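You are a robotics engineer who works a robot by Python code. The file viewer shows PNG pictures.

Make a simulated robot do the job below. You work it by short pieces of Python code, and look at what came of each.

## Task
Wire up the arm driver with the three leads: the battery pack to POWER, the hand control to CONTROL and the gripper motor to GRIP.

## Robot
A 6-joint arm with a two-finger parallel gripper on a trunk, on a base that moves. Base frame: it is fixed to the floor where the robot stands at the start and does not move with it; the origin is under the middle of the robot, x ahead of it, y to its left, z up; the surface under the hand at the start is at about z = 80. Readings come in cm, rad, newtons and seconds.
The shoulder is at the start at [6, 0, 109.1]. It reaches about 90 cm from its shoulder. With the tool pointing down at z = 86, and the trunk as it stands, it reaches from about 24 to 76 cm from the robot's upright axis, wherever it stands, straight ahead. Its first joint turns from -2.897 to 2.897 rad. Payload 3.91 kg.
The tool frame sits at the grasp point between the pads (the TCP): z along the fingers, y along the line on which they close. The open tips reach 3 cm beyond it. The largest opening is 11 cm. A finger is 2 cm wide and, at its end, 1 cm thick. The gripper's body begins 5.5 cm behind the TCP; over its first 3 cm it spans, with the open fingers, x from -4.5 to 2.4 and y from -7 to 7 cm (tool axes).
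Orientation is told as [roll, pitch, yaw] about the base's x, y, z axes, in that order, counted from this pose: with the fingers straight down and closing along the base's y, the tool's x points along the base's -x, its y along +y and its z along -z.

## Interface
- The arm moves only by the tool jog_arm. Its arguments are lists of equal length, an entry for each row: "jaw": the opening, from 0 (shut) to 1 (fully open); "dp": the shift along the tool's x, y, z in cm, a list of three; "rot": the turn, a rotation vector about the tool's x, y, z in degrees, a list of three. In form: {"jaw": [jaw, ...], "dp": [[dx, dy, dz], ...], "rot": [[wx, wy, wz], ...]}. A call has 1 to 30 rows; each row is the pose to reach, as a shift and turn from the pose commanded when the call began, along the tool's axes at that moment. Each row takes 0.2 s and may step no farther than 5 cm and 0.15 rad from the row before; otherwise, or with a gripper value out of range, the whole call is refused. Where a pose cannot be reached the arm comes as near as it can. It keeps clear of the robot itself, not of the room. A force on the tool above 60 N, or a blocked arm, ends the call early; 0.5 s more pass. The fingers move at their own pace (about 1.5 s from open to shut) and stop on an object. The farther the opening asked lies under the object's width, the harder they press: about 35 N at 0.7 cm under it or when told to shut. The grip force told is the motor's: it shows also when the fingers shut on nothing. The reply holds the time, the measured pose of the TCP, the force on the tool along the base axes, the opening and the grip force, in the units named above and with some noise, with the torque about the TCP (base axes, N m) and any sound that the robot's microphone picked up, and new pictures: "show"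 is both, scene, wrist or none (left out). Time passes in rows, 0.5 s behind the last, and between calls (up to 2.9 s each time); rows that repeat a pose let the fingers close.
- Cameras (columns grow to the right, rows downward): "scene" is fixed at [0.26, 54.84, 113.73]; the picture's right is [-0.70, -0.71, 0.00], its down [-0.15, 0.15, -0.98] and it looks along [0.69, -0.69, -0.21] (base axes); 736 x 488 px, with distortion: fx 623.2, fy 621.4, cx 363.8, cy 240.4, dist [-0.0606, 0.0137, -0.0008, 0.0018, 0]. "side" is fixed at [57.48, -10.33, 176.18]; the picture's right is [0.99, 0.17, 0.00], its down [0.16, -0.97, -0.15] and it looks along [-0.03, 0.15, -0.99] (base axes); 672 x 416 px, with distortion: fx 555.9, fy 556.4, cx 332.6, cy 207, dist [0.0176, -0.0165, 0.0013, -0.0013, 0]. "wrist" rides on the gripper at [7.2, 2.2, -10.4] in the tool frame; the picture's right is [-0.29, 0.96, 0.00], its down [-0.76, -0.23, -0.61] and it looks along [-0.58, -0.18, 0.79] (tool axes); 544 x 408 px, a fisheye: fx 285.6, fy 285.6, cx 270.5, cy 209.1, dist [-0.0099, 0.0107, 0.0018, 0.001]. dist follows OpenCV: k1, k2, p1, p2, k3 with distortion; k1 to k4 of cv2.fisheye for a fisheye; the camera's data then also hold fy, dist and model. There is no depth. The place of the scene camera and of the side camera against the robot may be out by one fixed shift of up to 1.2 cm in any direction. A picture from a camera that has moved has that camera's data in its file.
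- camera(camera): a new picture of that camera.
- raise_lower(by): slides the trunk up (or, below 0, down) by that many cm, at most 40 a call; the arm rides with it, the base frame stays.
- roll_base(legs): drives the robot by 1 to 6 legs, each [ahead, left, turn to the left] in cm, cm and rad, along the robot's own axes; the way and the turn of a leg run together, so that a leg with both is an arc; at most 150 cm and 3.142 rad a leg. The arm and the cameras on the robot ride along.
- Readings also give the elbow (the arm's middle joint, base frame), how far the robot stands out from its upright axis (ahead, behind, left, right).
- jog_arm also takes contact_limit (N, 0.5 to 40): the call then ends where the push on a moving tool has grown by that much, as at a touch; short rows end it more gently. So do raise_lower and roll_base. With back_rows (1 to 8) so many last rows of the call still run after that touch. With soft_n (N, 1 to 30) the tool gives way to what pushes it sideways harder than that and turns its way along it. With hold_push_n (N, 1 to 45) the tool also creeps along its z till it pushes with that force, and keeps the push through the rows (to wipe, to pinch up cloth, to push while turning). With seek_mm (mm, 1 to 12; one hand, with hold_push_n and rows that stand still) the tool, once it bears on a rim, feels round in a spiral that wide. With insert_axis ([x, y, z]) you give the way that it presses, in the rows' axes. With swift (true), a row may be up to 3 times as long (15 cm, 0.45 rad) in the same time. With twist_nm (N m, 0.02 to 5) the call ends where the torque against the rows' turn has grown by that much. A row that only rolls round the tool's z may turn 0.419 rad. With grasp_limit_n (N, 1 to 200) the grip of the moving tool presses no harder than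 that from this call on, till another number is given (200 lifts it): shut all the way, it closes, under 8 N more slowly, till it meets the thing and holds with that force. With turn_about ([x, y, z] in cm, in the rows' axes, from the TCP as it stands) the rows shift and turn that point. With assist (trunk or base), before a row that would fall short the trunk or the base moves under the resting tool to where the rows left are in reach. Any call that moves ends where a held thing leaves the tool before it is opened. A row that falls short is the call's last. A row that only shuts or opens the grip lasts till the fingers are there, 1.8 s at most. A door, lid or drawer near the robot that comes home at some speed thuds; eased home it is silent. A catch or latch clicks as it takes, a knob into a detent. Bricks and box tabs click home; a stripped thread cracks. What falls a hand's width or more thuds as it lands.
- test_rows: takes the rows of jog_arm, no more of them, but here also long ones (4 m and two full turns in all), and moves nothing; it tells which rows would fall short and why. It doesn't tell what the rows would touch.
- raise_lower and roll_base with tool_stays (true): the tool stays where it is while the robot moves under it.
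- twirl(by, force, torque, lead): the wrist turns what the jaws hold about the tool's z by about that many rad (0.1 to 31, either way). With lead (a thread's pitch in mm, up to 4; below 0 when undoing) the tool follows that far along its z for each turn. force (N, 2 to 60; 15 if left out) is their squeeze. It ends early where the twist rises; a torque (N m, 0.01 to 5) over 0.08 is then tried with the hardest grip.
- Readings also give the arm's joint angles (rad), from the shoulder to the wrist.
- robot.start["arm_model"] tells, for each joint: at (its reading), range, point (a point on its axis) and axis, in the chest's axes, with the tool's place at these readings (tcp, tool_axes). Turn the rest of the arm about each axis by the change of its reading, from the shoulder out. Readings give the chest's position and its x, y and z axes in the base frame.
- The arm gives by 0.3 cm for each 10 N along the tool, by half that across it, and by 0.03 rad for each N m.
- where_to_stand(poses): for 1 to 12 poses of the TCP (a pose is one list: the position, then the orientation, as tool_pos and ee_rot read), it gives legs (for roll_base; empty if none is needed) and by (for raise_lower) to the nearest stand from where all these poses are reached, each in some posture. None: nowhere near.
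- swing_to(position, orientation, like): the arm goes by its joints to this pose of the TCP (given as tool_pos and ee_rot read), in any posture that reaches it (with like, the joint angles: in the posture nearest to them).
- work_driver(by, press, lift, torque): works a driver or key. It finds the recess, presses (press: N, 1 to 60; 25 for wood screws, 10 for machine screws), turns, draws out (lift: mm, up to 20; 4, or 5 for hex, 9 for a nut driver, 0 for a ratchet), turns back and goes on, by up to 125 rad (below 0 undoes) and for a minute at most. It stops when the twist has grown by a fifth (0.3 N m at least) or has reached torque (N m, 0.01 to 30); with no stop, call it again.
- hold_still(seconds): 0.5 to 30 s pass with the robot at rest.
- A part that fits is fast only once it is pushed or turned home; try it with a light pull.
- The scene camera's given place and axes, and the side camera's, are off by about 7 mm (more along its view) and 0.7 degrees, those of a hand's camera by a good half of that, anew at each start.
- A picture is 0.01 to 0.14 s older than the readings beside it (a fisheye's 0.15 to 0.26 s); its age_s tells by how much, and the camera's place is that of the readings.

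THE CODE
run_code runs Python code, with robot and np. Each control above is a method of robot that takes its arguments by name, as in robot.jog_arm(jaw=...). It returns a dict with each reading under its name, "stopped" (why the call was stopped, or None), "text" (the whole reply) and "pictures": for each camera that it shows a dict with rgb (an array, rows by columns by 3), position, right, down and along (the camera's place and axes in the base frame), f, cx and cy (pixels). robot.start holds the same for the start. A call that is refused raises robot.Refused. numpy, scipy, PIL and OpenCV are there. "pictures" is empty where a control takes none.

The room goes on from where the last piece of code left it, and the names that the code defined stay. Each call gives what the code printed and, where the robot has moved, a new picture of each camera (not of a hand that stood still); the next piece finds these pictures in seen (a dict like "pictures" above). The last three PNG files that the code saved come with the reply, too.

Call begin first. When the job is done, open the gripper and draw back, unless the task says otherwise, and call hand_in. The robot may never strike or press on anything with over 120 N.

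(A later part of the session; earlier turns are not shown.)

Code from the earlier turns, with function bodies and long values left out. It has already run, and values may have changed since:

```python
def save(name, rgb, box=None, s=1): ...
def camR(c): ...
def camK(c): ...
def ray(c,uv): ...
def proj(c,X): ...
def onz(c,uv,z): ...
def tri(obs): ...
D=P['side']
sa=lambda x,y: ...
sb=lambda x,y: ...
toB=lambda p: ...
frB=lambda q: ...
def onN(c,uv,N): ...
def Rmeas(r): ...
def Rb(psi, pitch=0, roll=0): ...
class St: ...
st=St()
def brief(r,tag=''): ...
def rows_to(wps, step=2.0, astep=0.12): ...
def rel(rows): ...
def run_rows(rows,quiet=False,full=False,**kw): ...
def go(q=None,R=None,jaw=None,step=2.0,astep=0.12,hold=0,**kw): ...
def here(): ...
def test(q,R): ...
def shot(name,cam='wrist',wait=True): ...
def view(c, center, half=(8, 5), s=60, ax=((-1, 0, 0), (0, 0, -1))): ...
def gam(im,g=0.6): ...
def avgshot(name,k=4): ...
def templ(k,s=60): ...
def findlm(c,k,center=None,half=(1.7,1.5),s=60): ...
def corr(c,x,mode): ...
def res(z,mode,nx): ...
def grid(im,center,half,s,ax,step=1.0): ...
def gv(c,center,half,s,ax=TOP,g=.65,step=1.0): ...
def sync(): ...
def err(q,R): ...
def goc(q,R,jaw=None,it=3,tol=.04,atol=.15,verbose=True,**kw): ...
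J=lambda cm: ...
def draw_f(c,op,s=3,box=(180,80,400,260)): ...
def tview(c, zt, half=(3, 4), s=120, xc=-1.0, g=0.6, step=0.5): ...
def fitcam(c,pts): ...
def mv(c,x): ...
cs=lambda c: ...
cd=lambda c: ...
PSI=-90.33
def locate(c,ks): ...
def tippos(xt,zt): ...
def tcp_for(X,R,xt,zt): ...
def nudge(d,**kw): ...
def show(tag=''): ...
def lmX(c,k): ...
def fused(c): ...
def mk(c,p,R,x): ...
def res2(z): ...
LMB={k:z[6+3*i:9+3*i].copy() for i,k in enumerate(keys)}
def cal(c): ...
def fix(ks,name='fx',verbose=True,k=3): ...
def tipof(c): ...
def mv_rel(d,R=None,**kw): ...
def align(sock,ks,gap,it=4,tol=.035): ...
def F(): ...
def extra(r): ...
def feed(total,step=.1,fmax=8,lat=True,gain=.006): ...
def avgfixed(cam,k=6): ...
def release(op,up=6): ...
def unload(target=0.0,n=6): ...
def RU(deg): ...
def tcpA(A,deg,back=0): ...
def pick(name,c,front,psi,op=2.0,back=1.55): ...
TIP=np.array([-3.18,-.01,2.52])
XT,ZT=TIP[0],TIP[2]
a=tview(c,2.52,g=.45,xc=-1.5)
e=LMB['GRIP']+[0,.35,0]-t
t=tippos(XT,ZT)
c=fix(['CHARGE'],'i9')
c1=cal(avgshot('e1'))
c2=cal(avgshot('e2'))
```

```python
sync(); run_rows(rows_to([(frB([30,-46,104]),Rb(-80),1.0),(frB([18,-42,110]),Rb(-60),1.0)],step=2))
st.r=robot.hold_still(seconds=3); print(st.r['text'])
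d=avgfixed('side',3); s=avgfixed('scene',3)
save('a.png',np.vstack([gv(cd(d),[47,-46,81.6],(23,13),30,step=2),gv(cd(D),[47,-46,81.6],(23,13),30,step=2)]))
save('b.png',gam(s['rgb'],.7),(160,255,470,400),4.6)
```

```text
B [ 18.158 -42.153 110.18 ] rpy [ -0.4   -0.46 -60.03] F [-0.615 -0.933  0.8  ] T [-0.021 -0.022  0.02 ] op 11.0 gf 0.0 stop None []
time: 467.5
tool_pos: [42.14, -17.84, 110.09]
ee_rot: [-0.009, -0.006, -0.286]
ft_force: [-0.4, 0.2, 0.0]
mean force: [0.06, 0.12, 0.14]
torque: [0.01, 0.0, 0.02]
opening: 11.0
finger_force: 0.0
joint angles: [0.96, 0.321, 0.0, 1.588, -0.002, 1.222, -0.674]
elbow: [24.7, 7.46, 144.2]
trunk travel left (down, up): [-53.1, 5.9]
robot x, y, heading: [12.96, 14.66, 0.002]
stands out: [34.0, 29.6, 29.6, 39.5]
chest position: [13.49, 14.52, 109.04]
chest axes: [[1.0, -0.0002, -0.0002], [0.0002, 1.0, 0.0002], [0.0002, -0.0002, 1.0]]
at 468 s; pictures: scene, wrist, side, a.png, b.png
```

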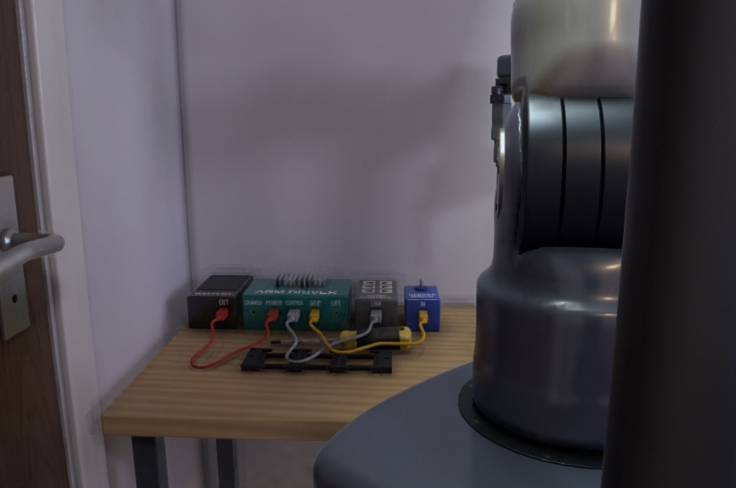

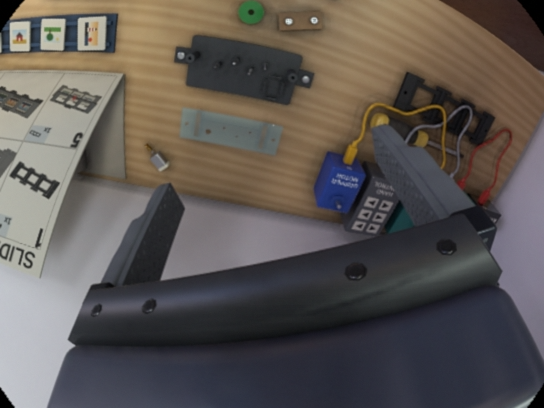

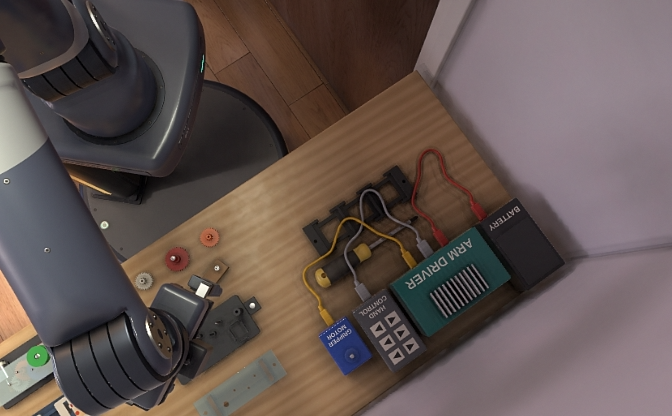

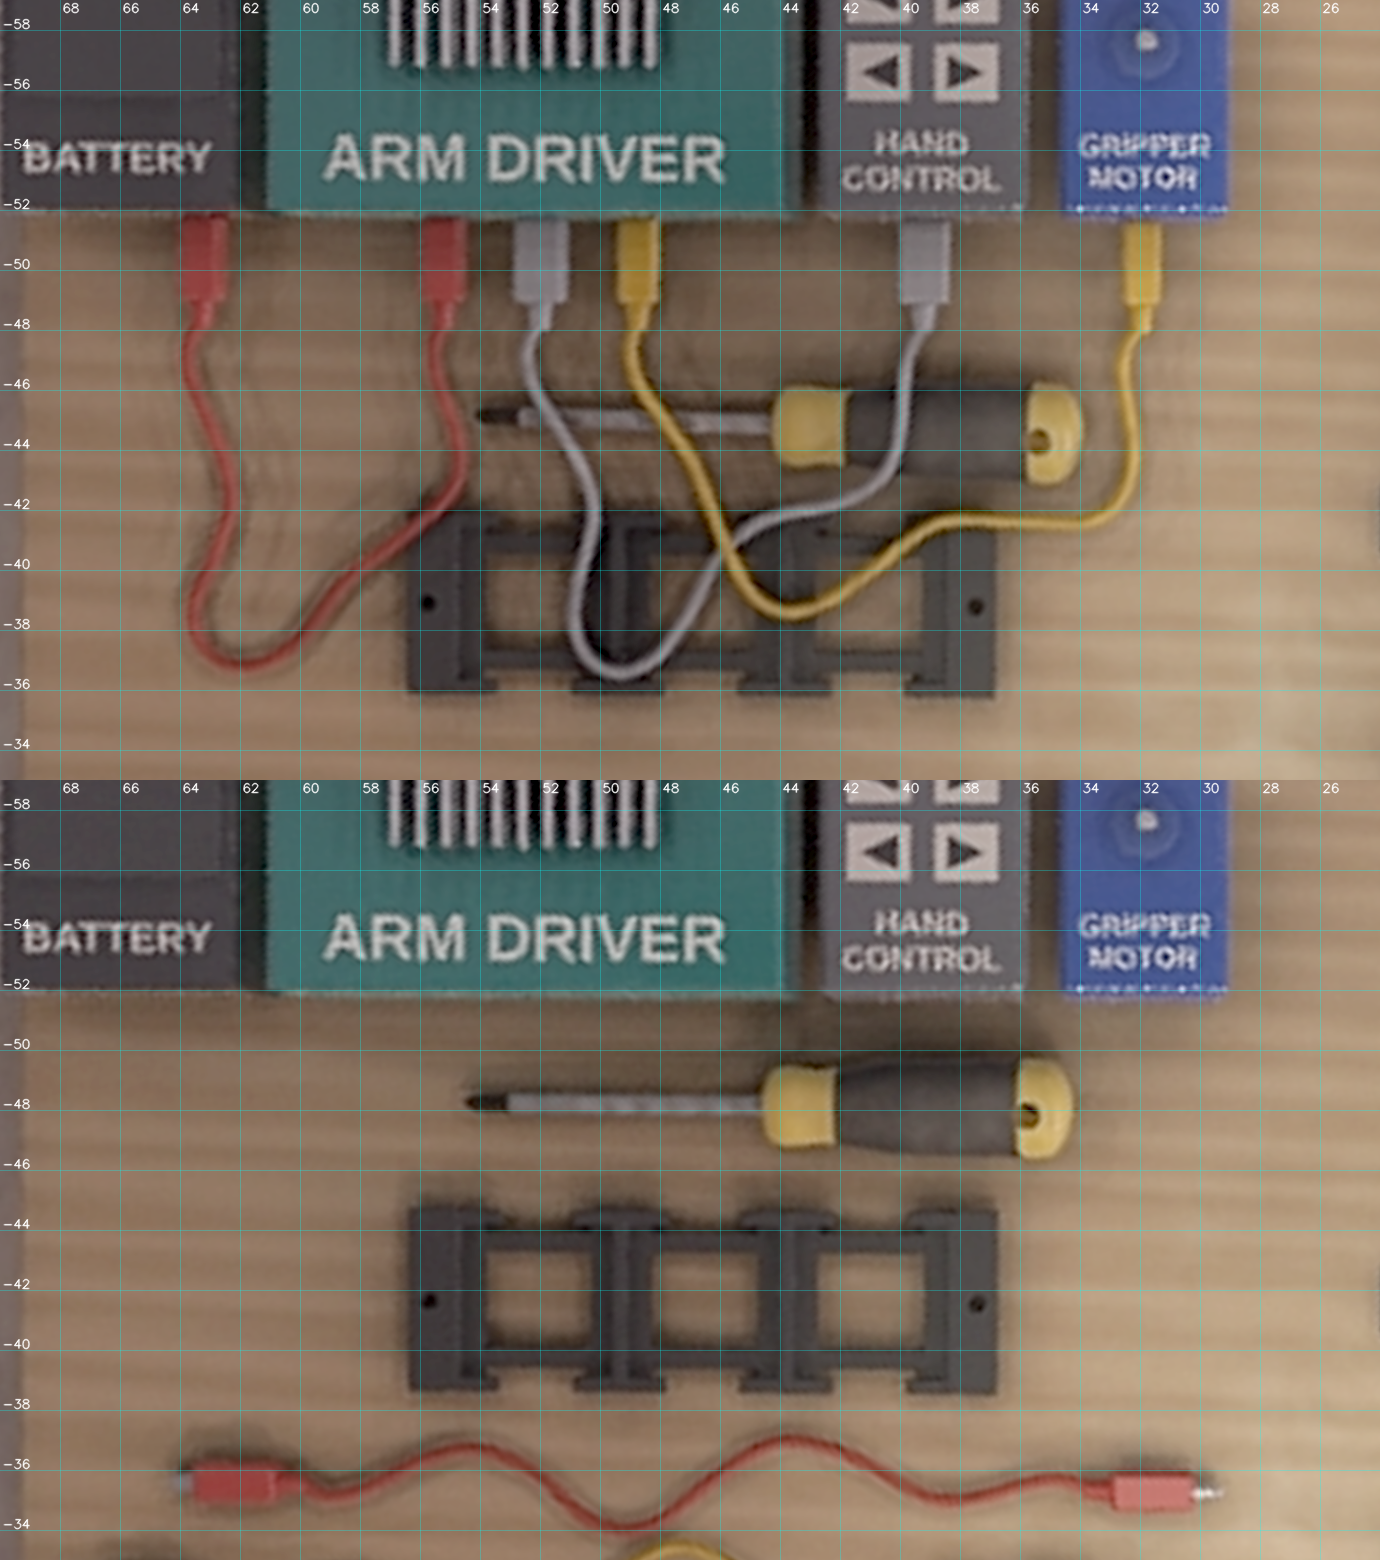

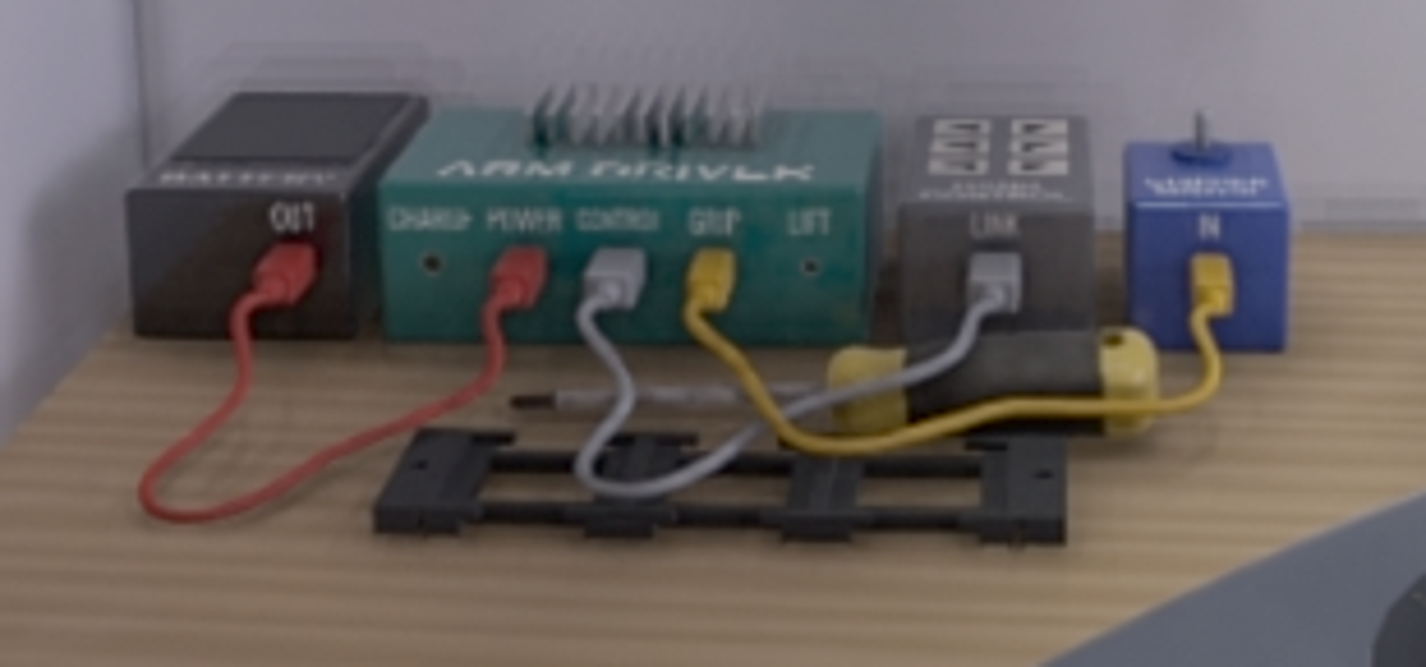

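Request:
hand_in()

```text
Handed in.
```

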